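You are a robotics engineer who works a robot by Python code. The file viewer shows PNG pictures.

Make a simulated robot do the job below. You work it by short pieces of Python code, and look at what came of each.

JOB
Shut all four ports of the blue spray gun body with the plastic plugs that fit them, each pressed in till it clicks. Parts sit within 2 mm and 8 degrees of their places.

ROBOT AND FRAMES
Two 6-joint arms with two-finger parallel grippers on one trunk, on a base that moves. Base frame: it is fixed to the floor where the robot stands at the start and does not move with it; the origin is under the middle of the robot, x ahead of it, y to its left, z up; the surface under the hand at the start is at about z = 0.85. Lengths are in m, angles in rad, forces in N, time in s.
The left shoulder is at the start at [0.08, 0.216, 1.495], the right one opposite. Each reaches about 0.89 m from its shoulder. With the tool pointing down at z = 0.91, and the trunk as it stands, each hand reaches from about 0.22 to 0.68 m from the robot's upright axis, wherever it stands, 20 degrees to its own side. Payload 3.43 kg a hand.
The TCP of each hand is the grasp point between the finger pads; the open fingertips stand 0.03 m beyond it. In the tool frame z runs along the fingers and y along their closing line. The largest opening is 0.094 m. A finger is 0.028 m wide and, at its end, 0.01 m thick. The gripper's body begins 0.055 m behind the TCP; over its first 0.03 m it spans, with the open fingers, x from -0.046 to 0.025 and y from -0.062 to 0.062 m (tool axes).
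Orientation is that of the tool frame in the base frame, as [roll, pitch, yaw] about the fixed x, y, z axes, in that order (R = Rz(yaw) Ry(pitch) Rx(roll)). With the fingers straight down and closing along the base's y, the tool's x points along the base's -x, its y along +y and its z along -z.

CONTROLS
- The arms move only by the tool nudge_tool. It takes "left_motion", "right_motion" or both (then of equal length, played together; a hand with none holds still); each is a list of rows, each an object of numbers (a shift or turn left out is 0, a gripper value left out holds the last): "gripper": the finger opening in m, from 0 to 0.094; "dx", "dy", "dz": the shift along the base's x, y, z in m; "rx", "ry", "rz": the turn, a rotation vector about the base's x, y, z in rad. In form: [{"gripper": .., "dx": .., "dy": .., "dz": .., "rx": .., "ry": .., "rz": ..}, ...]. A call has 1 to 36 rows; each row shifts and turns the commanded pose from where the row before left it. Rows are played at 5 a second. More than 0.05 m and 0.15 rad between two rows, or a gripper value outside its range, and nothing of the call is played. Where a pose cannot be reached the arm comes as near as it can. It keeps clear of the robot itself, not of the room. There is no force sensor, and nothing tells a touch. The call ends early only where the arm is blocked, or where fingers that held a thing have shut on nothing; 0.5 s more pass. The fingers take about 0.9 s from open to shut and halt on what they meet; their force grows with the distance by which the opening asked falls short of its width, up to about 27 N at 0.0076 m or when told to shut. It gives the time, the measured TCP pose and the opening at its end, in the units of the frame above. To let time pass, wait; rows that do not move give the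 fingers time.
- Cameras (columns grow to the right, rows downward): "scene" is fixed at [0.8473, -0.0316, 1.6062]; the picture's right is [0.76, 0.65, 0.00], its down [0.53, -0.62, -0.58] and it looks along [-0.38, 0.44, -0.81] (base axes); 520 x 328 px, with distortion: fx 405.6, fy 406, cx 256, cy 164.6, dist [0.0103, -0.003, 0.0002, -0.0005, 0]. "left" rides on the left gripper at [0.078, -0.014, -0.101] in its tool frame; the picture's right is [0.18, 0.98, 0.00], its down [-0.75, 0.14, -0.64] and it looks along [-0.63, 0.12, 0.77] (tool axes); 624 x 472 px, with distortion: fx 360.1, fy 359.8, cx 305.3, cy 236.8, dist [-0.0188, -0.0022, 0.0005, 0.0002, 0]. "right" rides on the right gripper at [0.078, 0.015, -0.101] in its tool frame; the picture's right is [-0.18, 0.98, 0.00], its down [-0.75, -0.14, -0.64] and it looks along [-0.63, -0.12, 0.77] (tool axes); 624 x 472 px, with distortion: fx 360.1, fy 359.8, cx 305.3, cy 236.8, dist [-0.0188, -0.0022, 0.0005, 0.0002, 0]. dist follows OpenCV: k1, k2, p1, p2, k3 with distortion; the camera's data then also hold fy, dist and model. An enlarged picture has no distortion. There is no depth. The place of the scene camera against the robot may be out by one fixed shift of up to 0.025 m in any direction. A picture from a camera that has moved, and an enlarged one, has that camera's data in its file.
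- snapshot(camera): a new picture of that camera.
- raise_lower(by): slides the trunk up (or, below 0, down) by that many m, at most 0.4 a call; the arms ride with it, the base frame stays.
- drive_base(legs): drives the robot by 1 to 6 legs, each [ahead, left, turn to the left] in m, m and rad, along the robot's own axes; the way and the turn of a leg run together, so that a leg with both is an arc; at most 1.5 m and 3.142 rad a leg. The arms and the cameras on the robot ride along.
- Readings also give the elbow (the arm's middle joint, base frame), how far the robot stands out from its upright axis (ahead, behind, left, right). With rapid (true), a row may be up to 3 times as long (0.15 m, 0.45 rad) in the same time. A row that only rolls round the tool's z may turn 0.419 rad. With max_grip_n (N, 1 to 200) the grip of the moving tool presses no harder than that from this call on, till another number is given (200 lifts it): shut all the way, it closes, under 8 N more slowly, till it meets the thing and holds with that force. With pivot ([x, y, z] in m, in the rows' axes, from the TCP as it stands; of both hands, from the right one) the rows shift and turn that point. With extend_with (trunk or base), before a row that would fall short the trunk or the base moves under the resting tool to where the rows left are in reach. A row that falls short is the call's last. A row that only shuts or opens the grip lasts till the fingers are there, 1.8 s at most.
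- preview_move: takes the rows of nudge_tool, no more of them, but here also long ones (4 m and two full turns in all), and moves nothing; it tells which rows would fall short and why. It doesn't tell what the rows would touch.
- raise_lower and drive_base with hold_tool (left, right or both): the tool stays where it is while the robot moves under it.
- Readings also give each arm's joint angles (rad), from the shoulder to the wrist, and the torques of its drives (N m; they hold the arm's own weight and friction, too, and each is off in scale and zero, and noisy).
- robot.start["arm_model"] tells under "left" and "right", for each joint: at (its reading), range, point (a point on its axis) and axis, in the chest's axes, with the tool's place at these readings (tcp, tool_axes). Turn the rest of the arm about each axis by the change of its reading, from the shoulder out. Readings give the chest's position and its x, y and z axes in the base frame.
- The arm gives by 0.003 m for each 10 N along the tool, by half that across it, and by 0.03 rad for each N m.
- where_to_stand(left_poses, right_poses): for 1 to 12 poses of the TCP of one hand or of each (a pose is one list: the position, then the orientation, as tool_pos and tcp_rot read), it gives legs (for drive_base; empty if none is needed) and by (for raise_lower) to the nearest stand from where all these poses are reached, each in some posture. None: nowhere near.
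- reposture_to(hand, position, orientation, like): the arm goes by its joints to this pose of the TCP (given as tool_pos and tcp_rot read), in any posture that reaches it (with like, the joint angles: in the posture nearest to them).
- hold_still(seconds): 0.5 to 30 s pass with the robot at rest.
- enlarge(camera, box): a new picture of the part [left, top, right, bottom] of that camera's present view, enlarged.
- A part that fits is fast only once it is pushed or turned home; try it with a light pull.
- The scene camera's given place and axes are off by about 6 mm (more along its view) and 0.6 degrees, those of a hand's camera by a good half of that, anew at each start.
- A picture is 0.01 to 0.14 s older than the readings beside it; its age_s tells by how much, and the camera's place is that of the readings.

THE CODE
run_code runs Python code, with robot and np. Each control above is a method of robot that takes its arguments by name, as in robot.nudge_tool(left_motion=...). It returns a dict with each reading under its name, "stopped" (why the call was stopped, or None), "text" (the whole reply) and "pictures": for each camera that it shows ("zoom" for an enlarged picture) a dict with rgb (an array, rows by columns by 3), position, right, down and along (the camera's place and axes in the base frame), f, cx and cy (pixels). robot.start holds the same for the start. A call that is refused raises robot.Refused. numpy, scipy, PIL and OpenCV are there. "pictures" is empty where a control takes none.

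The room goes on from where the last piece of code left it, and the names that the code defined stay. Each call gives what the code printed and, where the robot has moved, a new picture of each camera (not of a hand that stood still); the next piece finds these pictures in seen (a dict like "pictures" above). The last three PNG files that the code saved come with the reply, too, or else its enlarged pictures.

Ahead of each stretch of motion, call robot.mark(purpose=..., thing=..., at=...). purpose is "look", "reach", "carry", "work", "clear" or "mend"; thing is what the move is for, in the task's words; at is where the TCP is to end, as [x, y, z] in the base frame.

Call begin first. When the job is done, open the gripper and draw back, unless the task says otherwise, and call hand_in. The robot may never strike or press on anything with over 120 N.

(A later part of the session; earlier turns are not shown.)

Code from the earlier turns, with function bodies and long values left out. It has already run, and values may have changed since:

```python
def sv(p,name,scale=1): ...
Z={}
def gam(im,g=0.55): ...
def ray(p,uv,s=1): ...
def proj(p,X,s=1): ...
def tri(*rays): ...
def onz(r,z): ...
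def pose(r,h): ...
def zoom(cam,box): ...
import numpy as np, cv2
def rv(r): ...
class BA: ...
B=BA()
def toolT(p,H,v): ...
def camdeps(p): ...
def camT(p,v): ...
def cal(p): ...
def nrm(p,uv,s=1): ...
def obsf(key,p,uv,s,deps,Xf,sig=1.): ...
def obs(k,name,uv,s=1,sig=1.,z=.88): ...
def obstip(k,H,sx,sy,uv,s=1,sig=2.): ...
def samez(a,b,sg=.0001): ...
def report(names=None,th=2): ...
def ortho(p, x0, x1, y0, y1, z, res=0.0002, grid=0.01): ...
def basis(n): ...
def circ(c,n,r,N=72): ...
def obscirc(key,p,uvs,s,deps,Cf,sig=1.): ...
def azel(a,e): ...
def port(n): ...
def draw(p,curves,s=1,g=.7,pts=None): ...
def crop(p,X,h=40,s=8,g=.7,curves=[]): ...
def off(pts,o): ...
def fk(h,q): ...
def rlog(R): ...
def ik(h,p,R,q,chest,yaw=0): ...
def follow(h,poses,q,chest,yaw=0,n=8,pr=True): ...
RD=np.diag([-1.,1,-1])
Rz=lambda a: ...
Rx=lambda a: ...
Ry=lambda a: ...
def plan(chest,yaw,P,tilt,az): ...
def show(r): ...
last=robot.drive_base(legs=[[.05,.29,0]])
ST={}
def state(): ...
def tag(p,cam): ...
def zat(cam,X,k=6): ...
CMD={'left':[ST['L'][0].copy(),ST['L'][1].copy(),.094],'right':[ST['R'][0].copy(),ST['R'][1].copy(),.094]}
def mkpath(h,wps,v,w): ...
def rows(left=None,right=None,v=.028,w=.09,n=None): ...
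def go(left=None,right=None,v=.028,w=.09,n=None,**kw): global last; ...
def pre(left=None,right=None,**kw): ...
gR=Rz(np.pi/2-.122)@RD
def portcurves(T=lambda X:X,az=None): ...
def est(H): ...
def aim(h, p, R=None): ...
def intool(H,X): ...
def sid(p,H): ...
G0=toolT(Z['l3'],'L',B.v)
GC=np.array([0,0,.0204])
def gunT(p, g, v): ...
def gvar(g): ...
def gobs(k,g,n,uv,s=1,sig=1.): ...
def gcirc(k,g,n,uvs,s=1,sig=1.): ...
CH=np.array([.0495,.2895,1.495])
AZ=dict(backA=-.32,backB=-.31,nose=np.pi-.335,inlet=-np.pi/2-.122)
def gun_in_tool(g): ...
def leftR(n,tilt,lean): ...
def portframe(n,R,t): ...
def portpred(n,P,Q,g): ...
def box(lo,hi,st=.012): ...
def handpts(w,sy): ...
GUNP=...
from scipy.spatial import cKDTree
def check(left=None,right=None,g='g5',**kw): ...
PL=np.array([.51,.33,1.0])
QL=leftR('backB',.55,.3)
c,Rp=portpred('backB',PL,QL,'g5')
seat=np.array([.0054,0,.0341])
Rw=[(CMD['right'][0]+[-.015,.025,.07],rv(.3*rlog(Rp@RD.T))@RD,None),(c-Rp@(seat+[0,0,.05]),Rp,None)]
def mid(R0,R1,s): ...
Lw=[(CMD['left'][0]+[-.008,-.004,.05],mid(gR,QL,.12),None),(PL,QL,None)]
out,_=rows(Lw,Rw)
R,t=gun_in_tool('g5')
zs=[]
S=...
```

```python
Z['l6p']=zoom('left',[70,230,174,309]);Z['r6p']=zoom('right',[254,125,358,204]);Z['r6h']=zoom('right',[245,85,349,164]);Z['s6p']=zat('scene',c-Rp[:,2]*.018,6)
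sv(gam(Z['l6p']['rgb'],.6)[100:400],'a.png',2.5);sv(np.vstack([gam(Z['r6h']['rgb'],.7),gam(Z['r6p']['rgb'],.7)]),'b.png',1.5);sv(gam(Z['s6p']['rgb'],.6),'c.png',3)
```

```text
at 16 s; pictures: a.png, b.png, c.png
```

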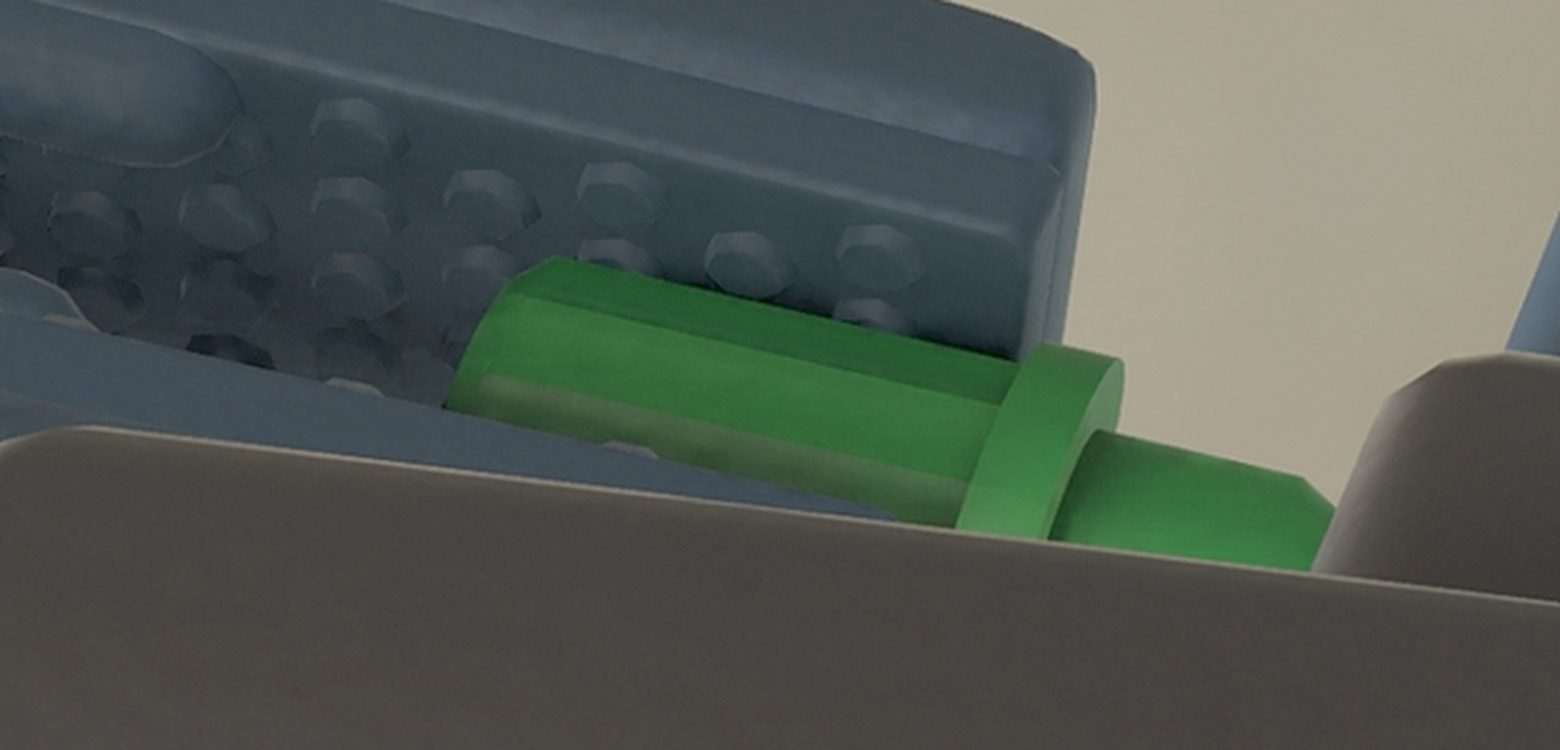

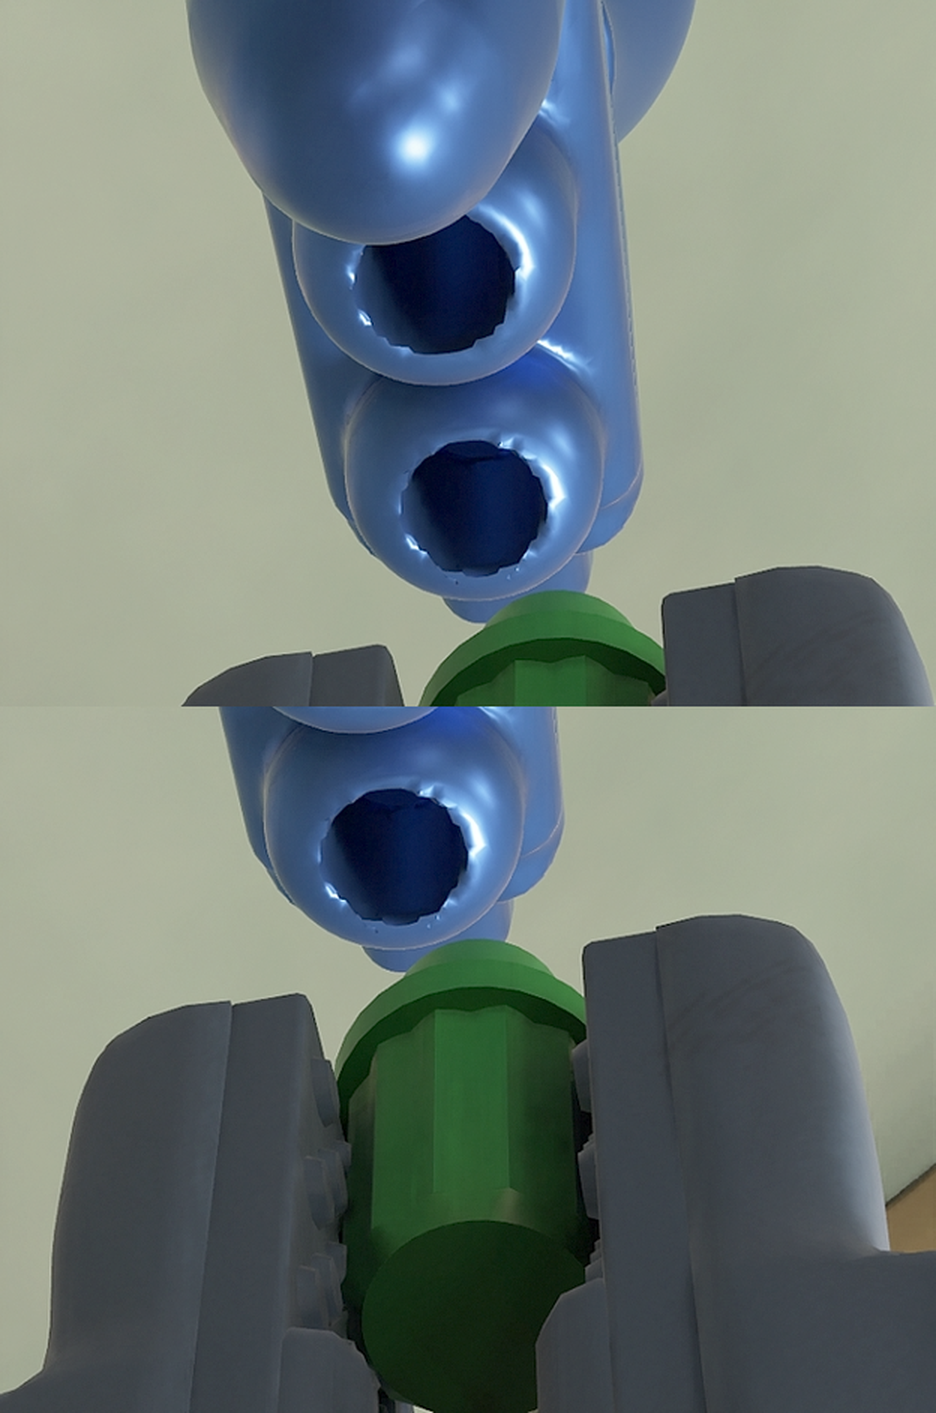

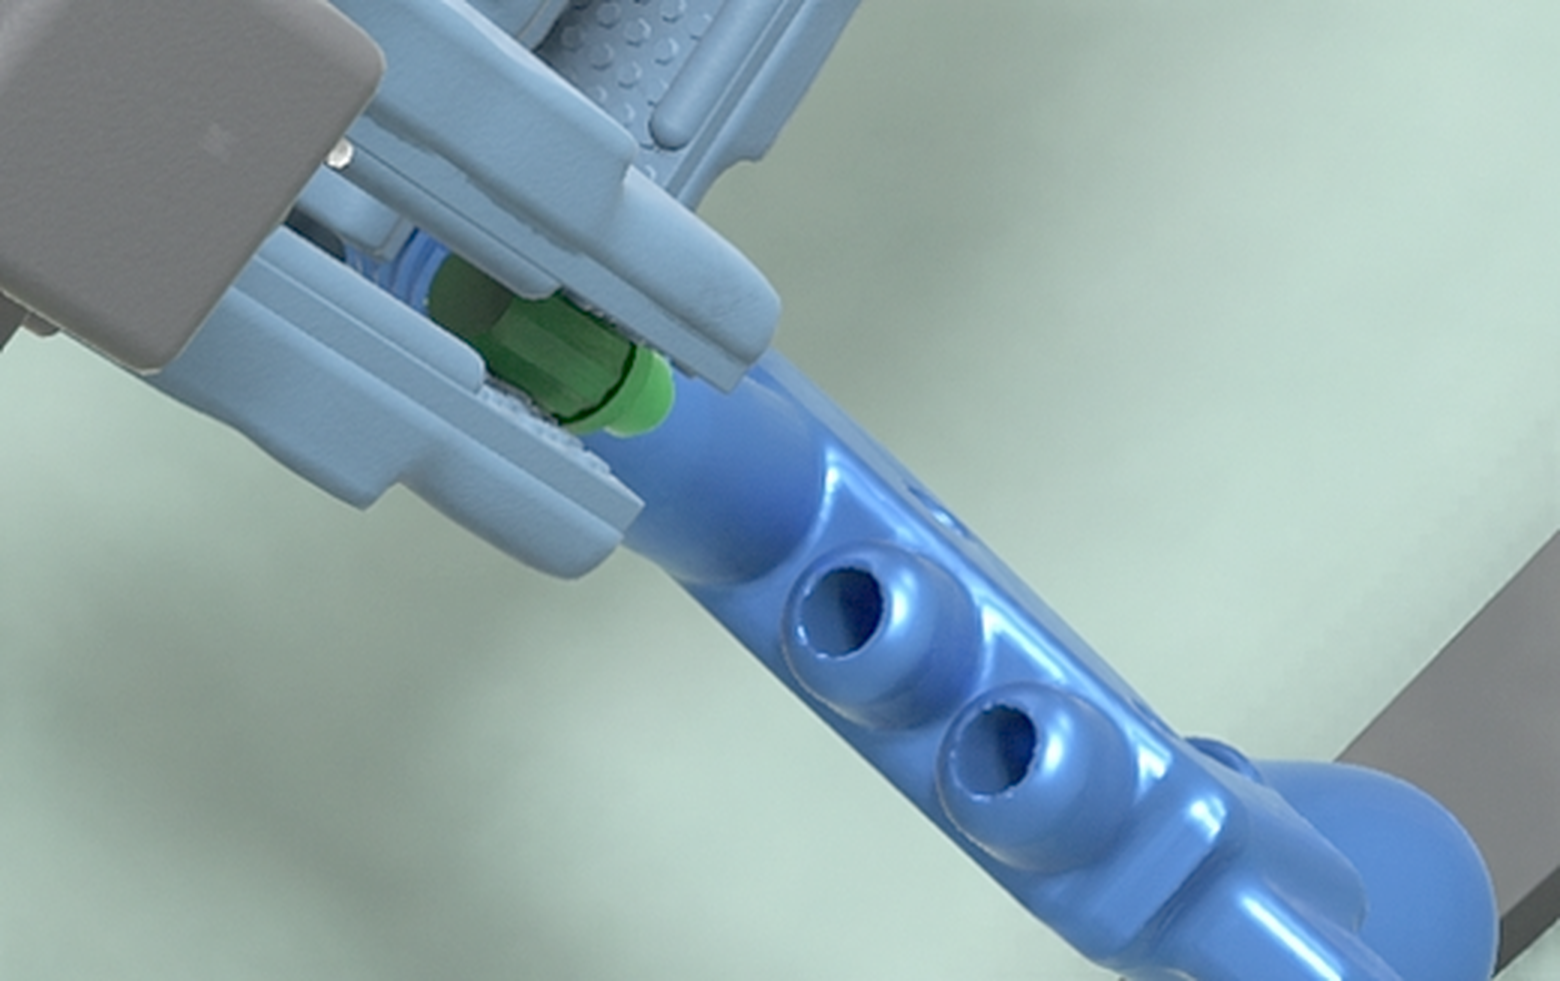

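```python
B.var('green',[.0065,.002,.0194,.005,.004,.007],[.001,.001,.0005,.001,.001,.003])
PART=dict(fb=lambda s:(0,s[0]),ft=lambda s:(-s[1],s[0]),top=lambda s:(-s[2],s[3]),root=lambda s:(0,s[4]),end=lambda s:(s[5],s[4]))
def plugC(p,pl,sh,part,v):
    t,Q=toolT(p,'R',v); e=v[pl]; ax=np.array([e[3],e[4],1.]); ax/=np.linalg.norm(ax); d,r=PART[part](v[sh]); return t+Q@(e[:3]+ax*d),Q@ax,r
def pcirc(k,pl,sh,part,uvs,s,sig=1.):
    p=Z[k]; obscirc((k,pl,part),p,uvs,s,[pl,sh,sid(p,'R')],lambda v:plugC(p,pl,sh,part,v),sig)
B.var('p1',[.0054,0,.0341,0,0],[.001,.0003,.001,.03,.01])
pcirc('r6p','p1','green','end',[(425,248),(450,236),(480,232),(510,237),(535,249)],1.5)
pcirc('r6p','p1','green','fb',[(338,345),(352,315),(380,285),(420,262),(470,253),(520,257),(560,272),(582,290)],1.5)
pcirc('r6p','p1','green','ft',[(340,368),(365,328),(400,299),(440,284),(480,280),(525,286),(560,301),(583,320)],1.5)
pcirc('r6p','p1','green','top',[(362,610),(372,572),(400,538),(440,517),(480,513),(525,520),(560,540),(583,565),(372,650),(400,683),(440,701)],1.5)
pcirc('s6p','p1','green','end',[(630,436),(655,428),(671,408),(675,385)],3,.7)
pcirc('s6p','p1','green','ft',[(560,423),(585,419),(610,403),(628,378),(636,352)],3,.8)
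pcirc('s6p','p1','green','fb',[(575,434),(600,429),(645,388),(652,360)],3,1)
pcirc('s6p','p1','green','top',[(428,300),(440,325),(465,336),(495,325),(513,302)],3,1)
pcirc('l6p','p1','green','ft',off([(1040,346),(1012,385),(985,445),(958,525)],(0,250)),2.5,1.5)
pcirc('l6p','p1','green','fb',off([(1115,358),(1092,400),(1065,470),(1047,538),(1124,375),(1118,425)],(0,250)),2.5,1.5)
pcirc('l6p','p1','green','root',off([(1100,429),(1075,470),(1053,537)],(0,250)),2.5,1.5)
obstip('l6p','R',1,1,(1025,238+250),2.5,3);obstip('s6p','R',-1,1,(731,393),3,1);obstip('s6p','R',-1,-1,(645,502),3,1)
for n,b in dict(lab1=(589,828),lab2=(504,817),lab3=(689,529),lab4=(571,512),Dc=(574,809),Nc=(658,550)).items(): gobs('l6','g6',n,b,2,1.5)
gcirc('l6','g6','inlet',[(504,318),(515,301),(548,292),(590,301),(617,319),(627,338),(613,355),(580,360),(542,352),(513,335)],2,.8)
gcirc('r6h','g6','backB',[(355,280),(359,258),(358,305),(375,330),(400,346),(432,354),(468,347),(495,330),(510,303),(515,275),(506,245),(487,224)],1.5,1.5)
gcirc('r6h','g6','backA',[(401,510),(410,479),(432,453),(470,441),(505,446),(533,467),(548,500),(540,538),(515,564),(475,576),(437,568),(411,540)],1.5,1.5)
gcirc('s6p','g6','backB',[(799,620),(808,591),(828,572),(852,566),(874,577),(883,603),(876,632),(856,652),(830,658),(808,647)],3,.7)
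gcirc('s6p','g6','backA',[(950,757),(958,730),(978,709),(1003,702),(1026,714),(1035,741),(1027,770),(1007,790),(982,796),(959,784)],3,.7)
for n in AZ: B.sg[n][4]=.01
B.solve(10);report(['scene','left','right','tip','g6','p1','green','backA','backB','inlet','nose'],2.5)
def rel(n,g,pl,p=None):
    p=p or ST['scene']; c,Rp=portframe(n,*gunT(p,g,B.v)); t,Q=toolT(p,'R',B.v)
    print('port - plug seat, right tool mm',np.round(((c-t)@Q-B.v[pl][:3])*1000,2),'rot',np.round(rlog(Q.T@Rp),3)); return c,Rp
c,Rp=rel('backB','g6','p1')
def curves(p,g,pl,sh,ns=AZ):
    R,t=gunT(p,g,B.v); return [circ(*port(n)(B.v),40)@R.T+t for n in ns]+([circ(*plugC(p,pl,sh,k,B.v),48) for k in ('fb','top','end')] if pl else [])
sv(draw(Z['l6p'],curves(Z['l6p'],'g6','p1','green'),2)[200:800],'a.png');sv(draw(Z['s6p'],curves(Z['s6p'],'g6','p1','green'),3),'b.png')
```

```text
scene [-0.0015  0.0101  0.0239  0.0004 -0.0061  0.004 ] sd mm [1.5 1.5 1.4 1.9 1.8 1.4]
left [ 0.0037  0.0003 -0.0042  0.001  -0.0012 -0.0046] sd mm [0.5 0.5 0.5 2.7 2.7 1.9]
right [-0.002  -0.002   0.0017 -0.0073  0.0028  0.0038] sd mm [0.3 0.4 0.5 2.  1.5 1.3]
tip [0.0137 0.0007 0.0287] sd mm [0.1 0.1 0.5]
g6 [-0.0002 -0.0007  0.0016 -0.0002  0.1545  0.0106] sd mm [ 0.5  0.4  0.7 15.   5.3  2.9]
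p1 [ 0.005   0.      0.0327 -0.0117  0.0082] sd mm [0.1 0.1 0.5 4.5 2.6]
green [0.0068 0.0027 0.0191 0.0049 0.0042 0.0071] sd mm [0.1 0.1 0.2 0.  0.2 0.4]
backA [ 0.6223  0.4702  0.8761 -0.3041  0.0058  0.0048] sd mm [ 0.4  0.6  0.8 19.3  9.2  0. ]
backB [ 0.6247  0.4498  0.8758 -0.24    0.0076  0.0047] sd mm [ 0.4  0.6  0.8 21.   9.2  0. ]
inlet [ 0.5999  0.3315  0.8767 -1.6827  0.0117  0.0065] sd mm [0.4 0.4 0.8 7.2 5.9 0.1]
nose [ 0.5361  0.4876  0.8762  2.7741 -0.0016  0.0121] sd mm [ 0.6  0.5  0.8 15.2  8.3  0.1]
 big ('l6p', 'p1', 'ft') 2.6
 big ('l6p', 'p1', 'fb') 6.8
 big ('l6p', 'tip', 'R', 1, 1) [-12.5  27.6]
port - plug seat, right tool mm [ 2.09 -6.62 52.58] rot [0.001 0.008 0.09 ]
at 16 s; pictures: a.png, b.png
```

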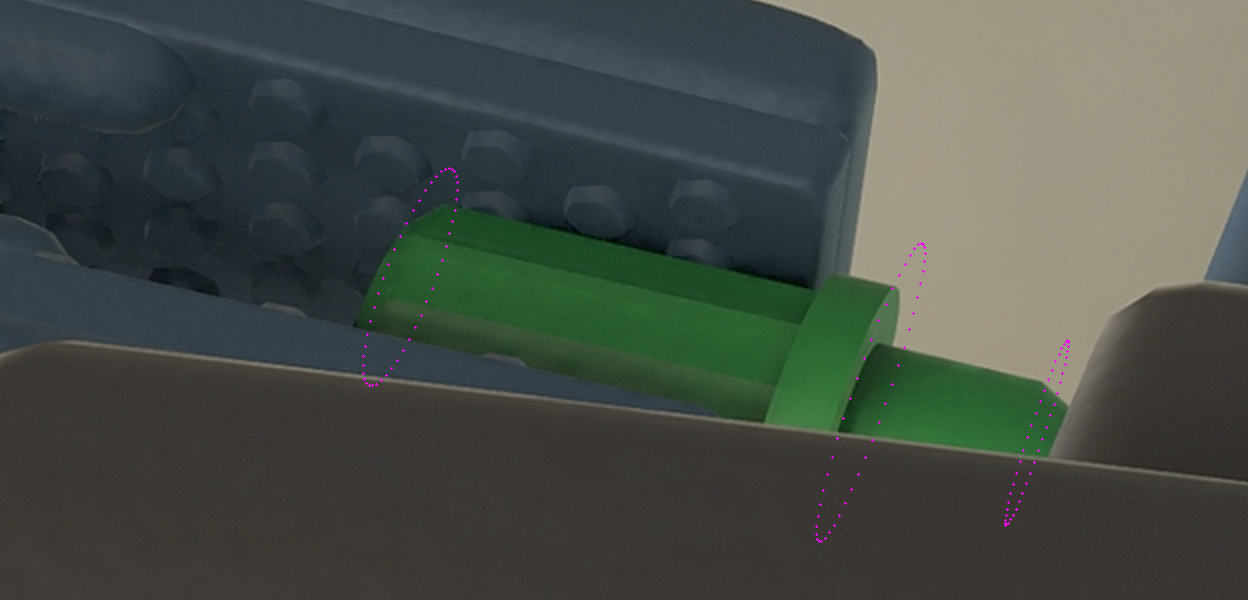

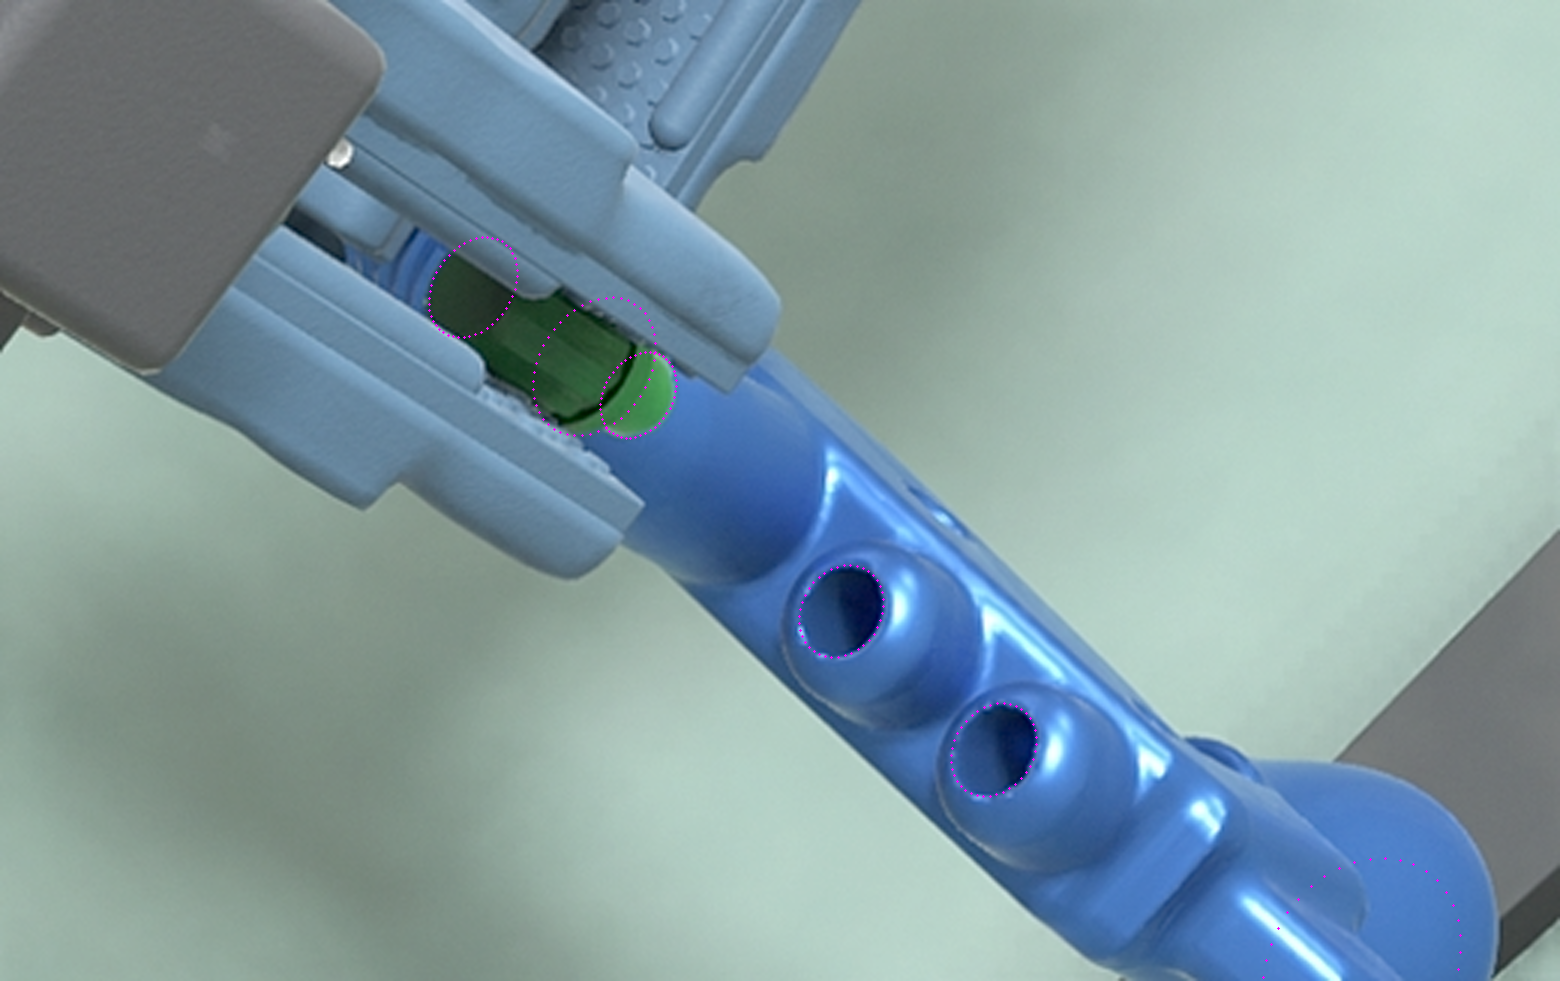

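```python
del B.F[('l6p','tip','R',1,1)]; obstip('l6p','R',1,-1,(1027,236+250),2.5,3)
hold={k:B.F.pop(k) for k in list(B.F) if k[0]=='l6p' and k[1]=='p1'}
B.solve(8); B.F.update(hold); B.solve(8);report(['scene','left','right','tip','g6','p1','green','backA','backB','inlet','nose'],2.5)
c,Rp=rel('backB','g6','p1')
sv(draw(Z['l6p'],curves(Z['l6p'],'g6','p1','green'),2)[200:800],'a.png');sv(draw(Z['r6h'],curves(Z['r6h'],'g6','p1','green'),2,.45),'b.png')
sv(draw(Z['l2b'],[circ(*port(n)(B.v),40) for n in AZ],5)[650:1750,550:1300],'c.png')
```

```text
scene [ 0.0001  0.0099  0.023   0.0002 -0.008   0.0048] sd mm [1.4 1.5 1.4 1.9 1.8 1.4]
left [ 0.0031  0.0002 -0.0039  0.0017  0.002  -0.0013] sd mm [0.5 0.5 0.5 2.7 2.7 1.8]
right [-0.0019 -0.0021  0.0016 -0.0067  0.0016  0.0028] sd mm [0.2 0.4 0.5 2.  1.5 1.3]
tip [0.0137 0.0008 0.029 ] sd mm [0.1 0.1 0.5]
g6 [-0.0004 -0.0011  0.0014  0.0162  0.1407  0.0105] sd mm [ 0.5  0.4  0.7 14.7  4.5  2.9]
p1 [ 0.0051 -0.      0.0331 -0.0056  0.0044] sd mm [0.1 0.1 0.5 4.4 2.6]
green [0.0067 0.0027 0.0192 0.0049 0.0042 0.0072] sd mm [0.1 0.1 0.2 0.  0.2 0.3]
backA [ 0.6223  0.4704  0.8756 -0.3027  0.0051  0.0048] sd mm [ 0.4  0.6  0.8 19.3  9.2  0. ]
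backB [ 0.6247  0.45    0.8755 -0.2387  0.0069  0.0047] sd mm [ 0.4  0.6  0.8 21.1  9.2  0. ]
inlet [ 0.5998  0.3317  0.8761 -1.6829  0.0142  0.0066] sd mm [0.4 0.4 0.8 7.2 5.9 0.1]
nose [ 0.5361  0.4882  0.8757  2.7735 -0.0006  0.0122] sd mm [ 0.6  0.5  0.8 15.2  8.3  0.1]
port - plug seat, right tool mm [ 2.13 -6.67 52.53] rot [0.013 0.006 0.073]
at 16 s; pictures: a.png, b.png, c.png
```

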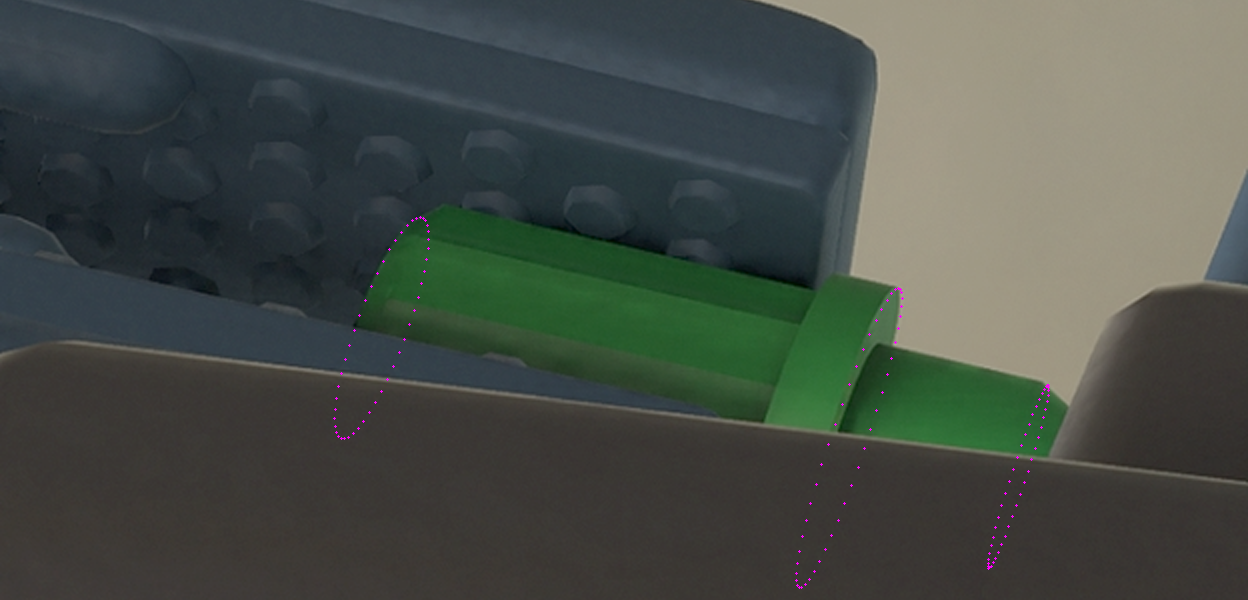

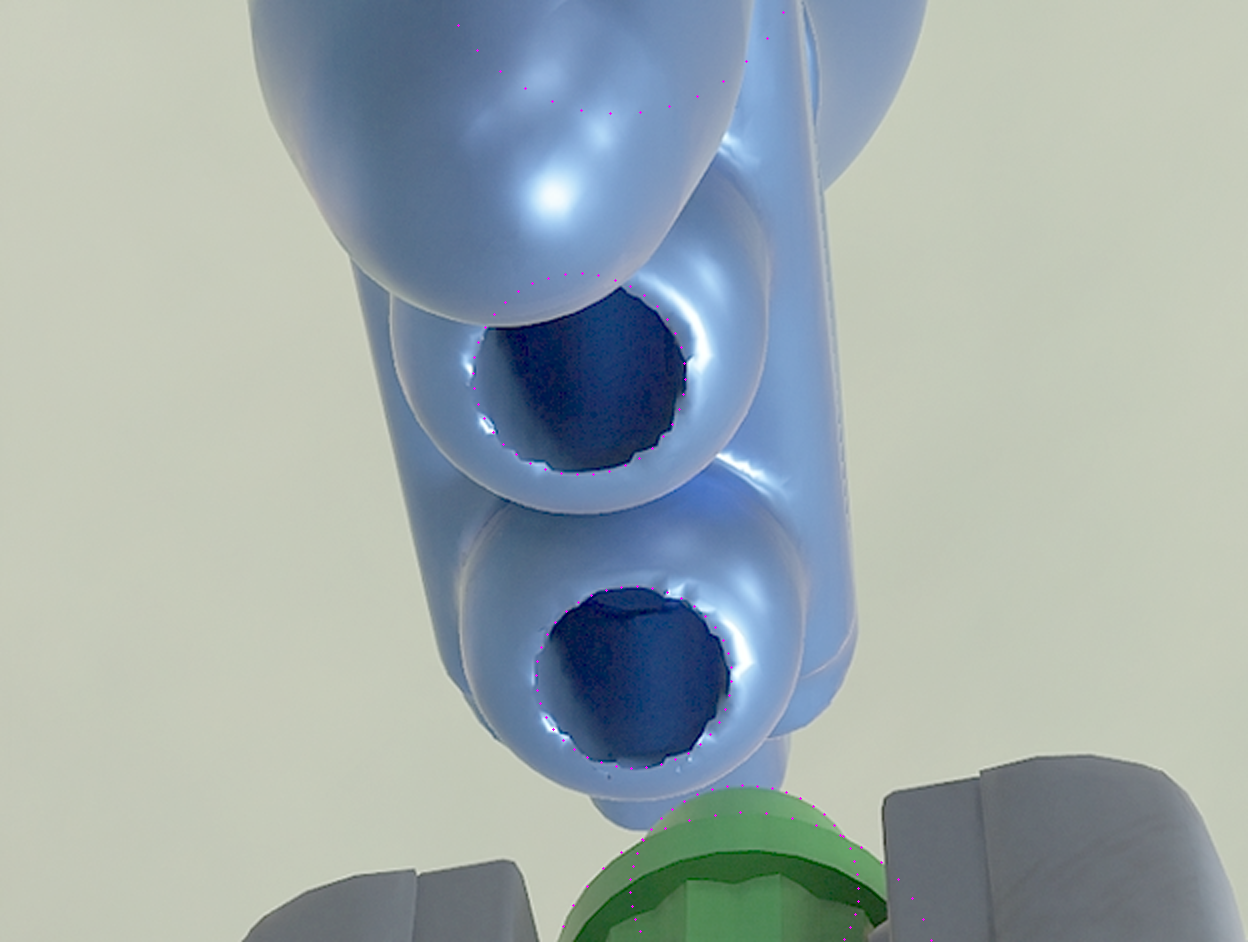

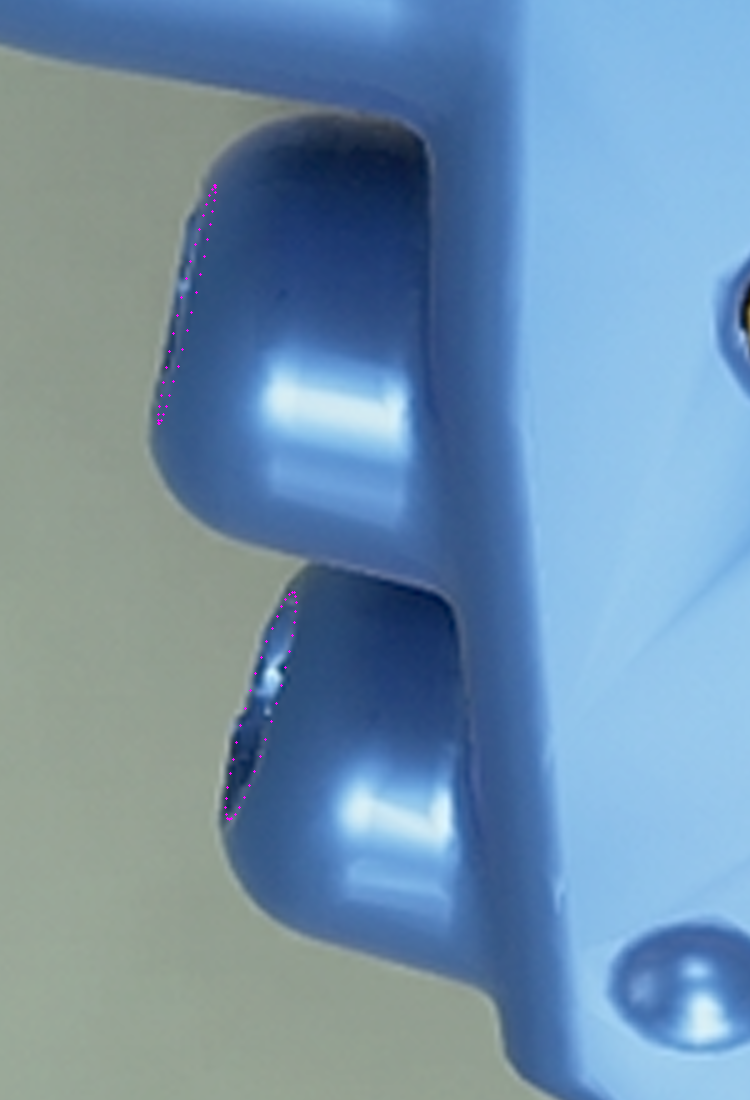

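```python
AZ.update(backB=-.245,backA=-.325,inlet=-1.688,nose=np.pi-.34)
c,Rp=rel('backB','g6','p1')
tgt=c-Rp@(B.v['p1'][:3]+[0,0,.012]); p,R=aim('right',tgt,Rp)
go(right=[(p-Rp[:,2]*.022,R,None),(p,R,None)],n=7)
def look(k,X):
    Z['l'+k]=zoom('left',[170,0,460,300]);Z['r'+k]=zoom('right',[254,112,358,191]);Z['s'+k]=zat('scene',X,6)
    sv(gam(Z['r'+k]['rgb'],.6),'b.png',2);sv(gam(Z['s'+k]['rgb'],.6),'c.png',3)
def track(pa,pb,uv,h=14,sr=30):
    a=cv2.cvtColor(gam(pa['rgb']),cv2.COLOR_RGB2GRAY);b=cv2.cvtColor(gam(pb['rgb']),cv2.COLOR_RGB2GRAY);x,y=int(uv[0]),int(uv[1])
    m=cv2.matchTemplate(b[y-h-sr:y+h+sr,x-h-sr:x+h+sr],a[y-h:y+h,x-h:x+h],cv2.TM_CCOEFF_NORMED);j,i=np.unravel_index(m[1:-1,1:-1].argmax(),m[1:-1,1:-1].shape);i+=1;j+=1
    f=lambda l,c,r:.5*(l-r)/(l-2*c+r)
    return np.round([i-sr+f(*m[j,i-1:i+2]),j-sr+f(*m[j-1:j+2,i]),m[j,i]],2)
look('7',c)
print(track(Z['l6'],Z['l7'],(283,163),30),track(Z['l6'],Z['l7'],(280,392),20))
```

```text
port - plug seat, right tool mm [ 2.13 -6.67 52.53] rot [0.01  0.071 0.074]
t 17.5 stopped None
left [0.509  0.3318 0.9999] [-2.124  0.093  3.089] w 0.0355 
   q [-0.009  0.065  0.     1.534  1.019 -1.574 -0.082] tq [ 0.31 11.87  0.1   8.49  1.69  0.28 -0.16]
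right [0.5796 0.2661 1.0436] [2.592 0.139 2.902] w 0.0105 
   q [-0.222  0.175  0.     1.745  0.426 -1.539  0.496] tq [-0.71 11.86 -0.44  7.67  0.35  0.53 -0.03]
left now [0.5081 0.3295 0.9997] meas-cmd mm [-1.9 -0.5 -0.3] mrad [-1.4  4.7  3.6]
right now [0.5801 0.2672 1.0434] meas-cmd mm [ 0.4  0.9 -0.8] mrad [-5.2  0.5  1.7]
[-0.01 -0.    1.  ] [ 0.01 -0.    1.  ]
at 17 s; pictures: scene, right, b.png, c.png
```

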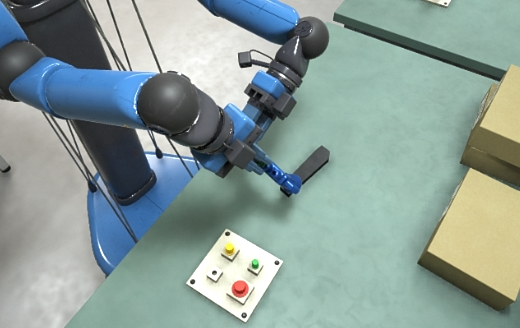

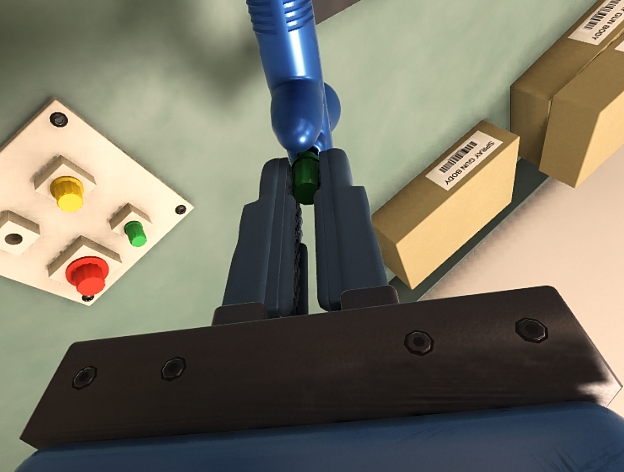

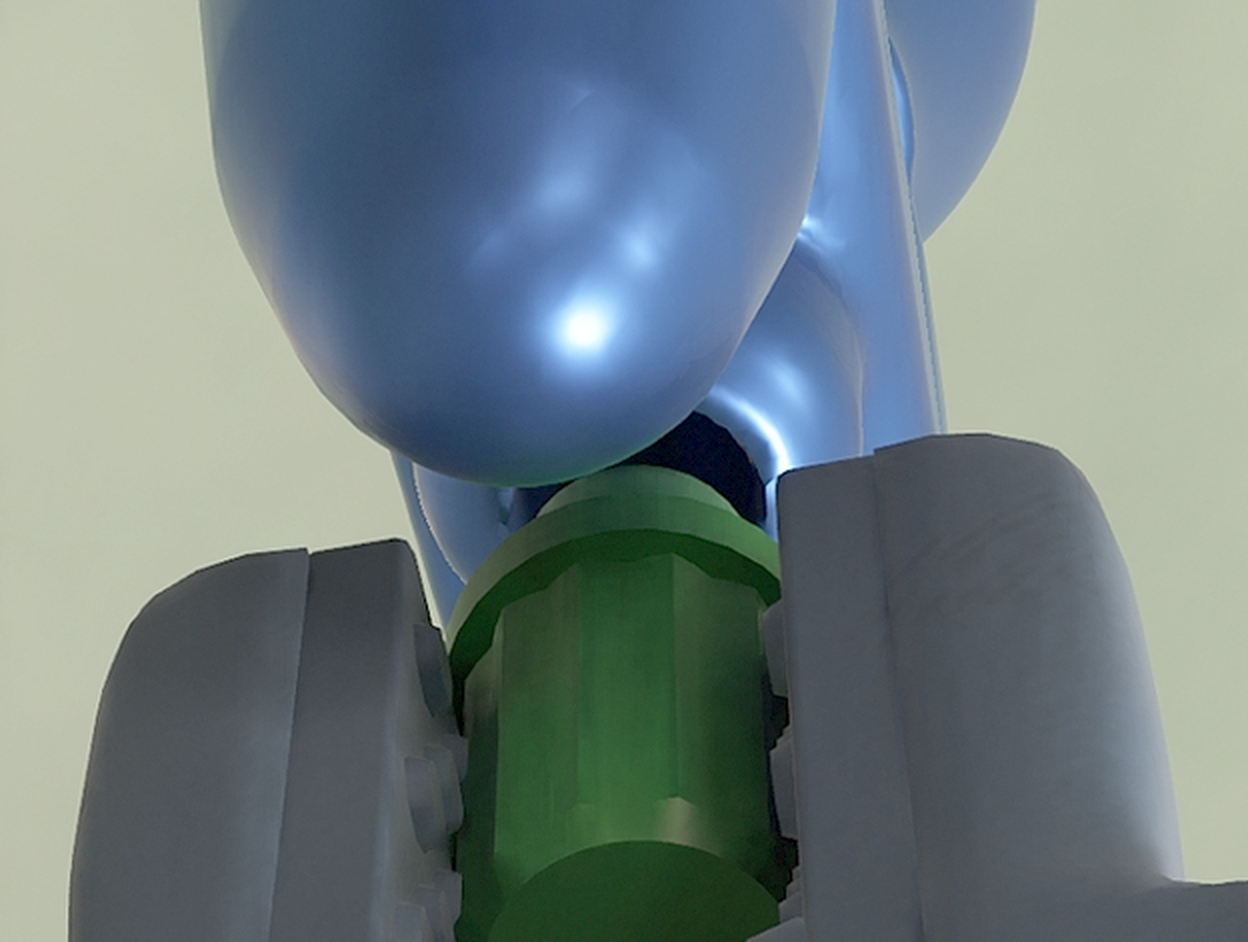

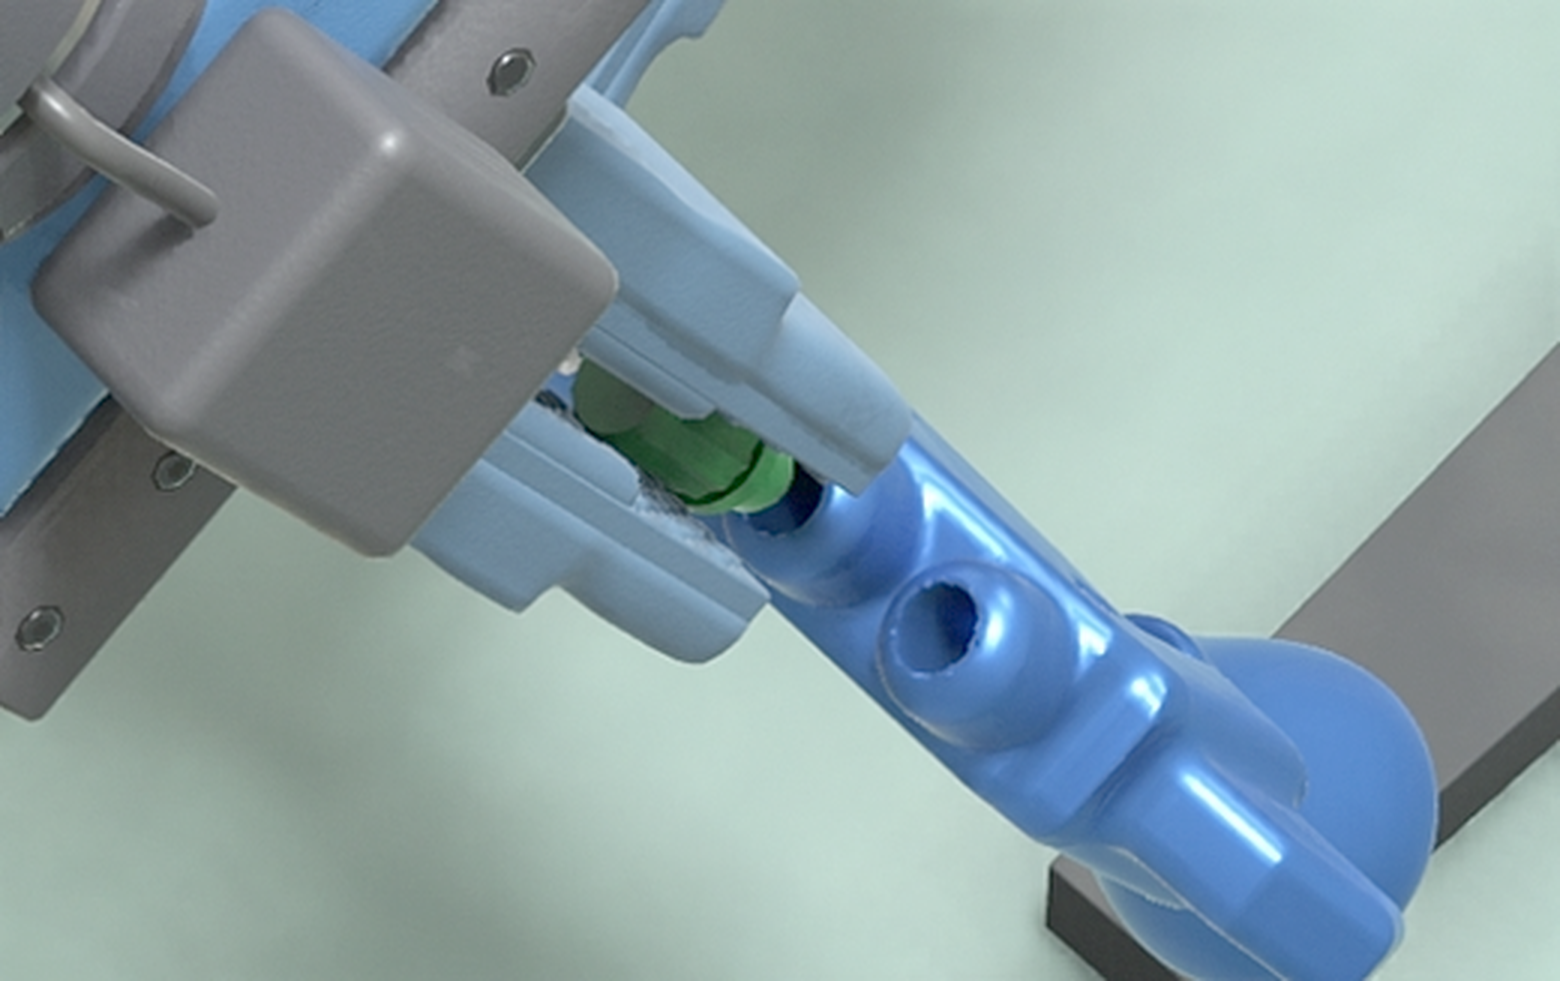

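```python
for k in ('r7','s7'): Z[k]['L']=Z['l6']['L']
gcirc('r7','g6','backB',[(699,412),(725,427),(752,462),(766,495),(766,520),(514,497),(509,525)],2,1.5)
gcirc('s7','g6','backB',[(748,523),(772,536),(798,530),(817,510),(825,488)],3,.7)
gcirc('s7','g6','backA',[(892,635),(900,608),(920,587),(945,580),(968,592),(977,619),(969,648),(949,668),(924,674),(901,662)],3,.7)
pcirc('s7','p1','green','end',[(748,513),(772,506),(788,488),(794,466)],3,.7)
pcirc('s7','p1','green','ft',[(688,503),(712,501),(737,484),(755,460),(762,442)],3,.8)
obstip('s7','R',-1,1,(858,497),3,1);obstip('s7','R',-1,-1,(769,599),3,1)
B.solve();report(['p1'],2.5);c,Rp=rel('backB','g6','p1',Z['s7'])
```

```text
p1 [ 0.0051 -0.      0.033  -0.0085  0.004 ] sd mm [0.1 0.1 0.5 4.1 2.6]
port - plug seat, right tool mm [-0.35  0.07 11.81] rot [-0.004  0.001  0.007]
at 17 s; pictures: none, as the robot has not moved
```

```python
def push(d,n=4,left=None):
    p=CMD['right'][0]+CMD['right'][1]@(np.array(d)/1000.); go(left=left,right=[(p,None,None)],n=n)
def force(h,r0,r1,at):
    t,Q,pts,axs=fk(h,r1[h+'_joint angles']); J=np.delete(np.cross(axs,at-CH-pts),2,0); dt=np.delete(np.array(r1[h+'_joint torques'])-r0[h+'_joint torques'],2); w=1/np.array([.6,.6,.5,.1,.1,.05])
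    return -np.linalg.lstsq(J*w[:,None],dt*w,rcond=None)[0]
ref=last
def status(k,k0):
    print('force on right (tool)',np.round(force('right',ref,last,c)@Rp,1),'on left',np.round(force('left',ref,last,c)@Rp,1))
    print('gun in grip px',track(Z['l'+k0],Z['l'+k],(283,163),30),track(Z['l'+k0],Z['l'+k],(280,392),20))
robot.mark(purpose='work',thing='first green plug into the lower back port',at=list(map(float,c-Rp@B.v['p1'][:3])))
push([-.35,.07,15.8],6);look('8',c);status('8','7');print('gun in scene px',track(Z['s7'],Z['s8'],(380,245),20))
```

```text
t 19.0 stopped None
left [0.5097 0.3321 0.9978] [-2.129  0.088  3.096] w 0.0355 
   q [-0.007  0.063  0.     1.534  1.012 -1.573 -0.075] tq [-2.02 11.11 -0.06  9.29  2.88 -0.55 -0.58]
right [0.5828 0.2727 1.0334] [2.595 0.134 2.905] w 0.0105 
   q [-0.237  0.187  0.     1.693  0.424 -1.503  0.49 ] tq [-1.56 12.22 -0.41  6.96  0.48  1.3   0.  ]
left now [0.5098 0.3327 0.9988] meas-cmd mm [-0.2  2.7 -1.2] mrad [ 7.8  8.2 13.9]
right now [0.5837 0.2748 1.0339] meas-cmd mm [-0.   0.9  2.9] mrad [-8.6  3.9  6.8]
force on right (tool) [ 2.4 -2.  -6. ] on left [-1.8  1.9  5.4]
gun in grip px [-0.69  0.05  0.99] [0.04 0.08 0.97]
gun in scene px [7.74 0.14 0.99]
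at 19 s; pictures: scene, right, b.png, c.png
```

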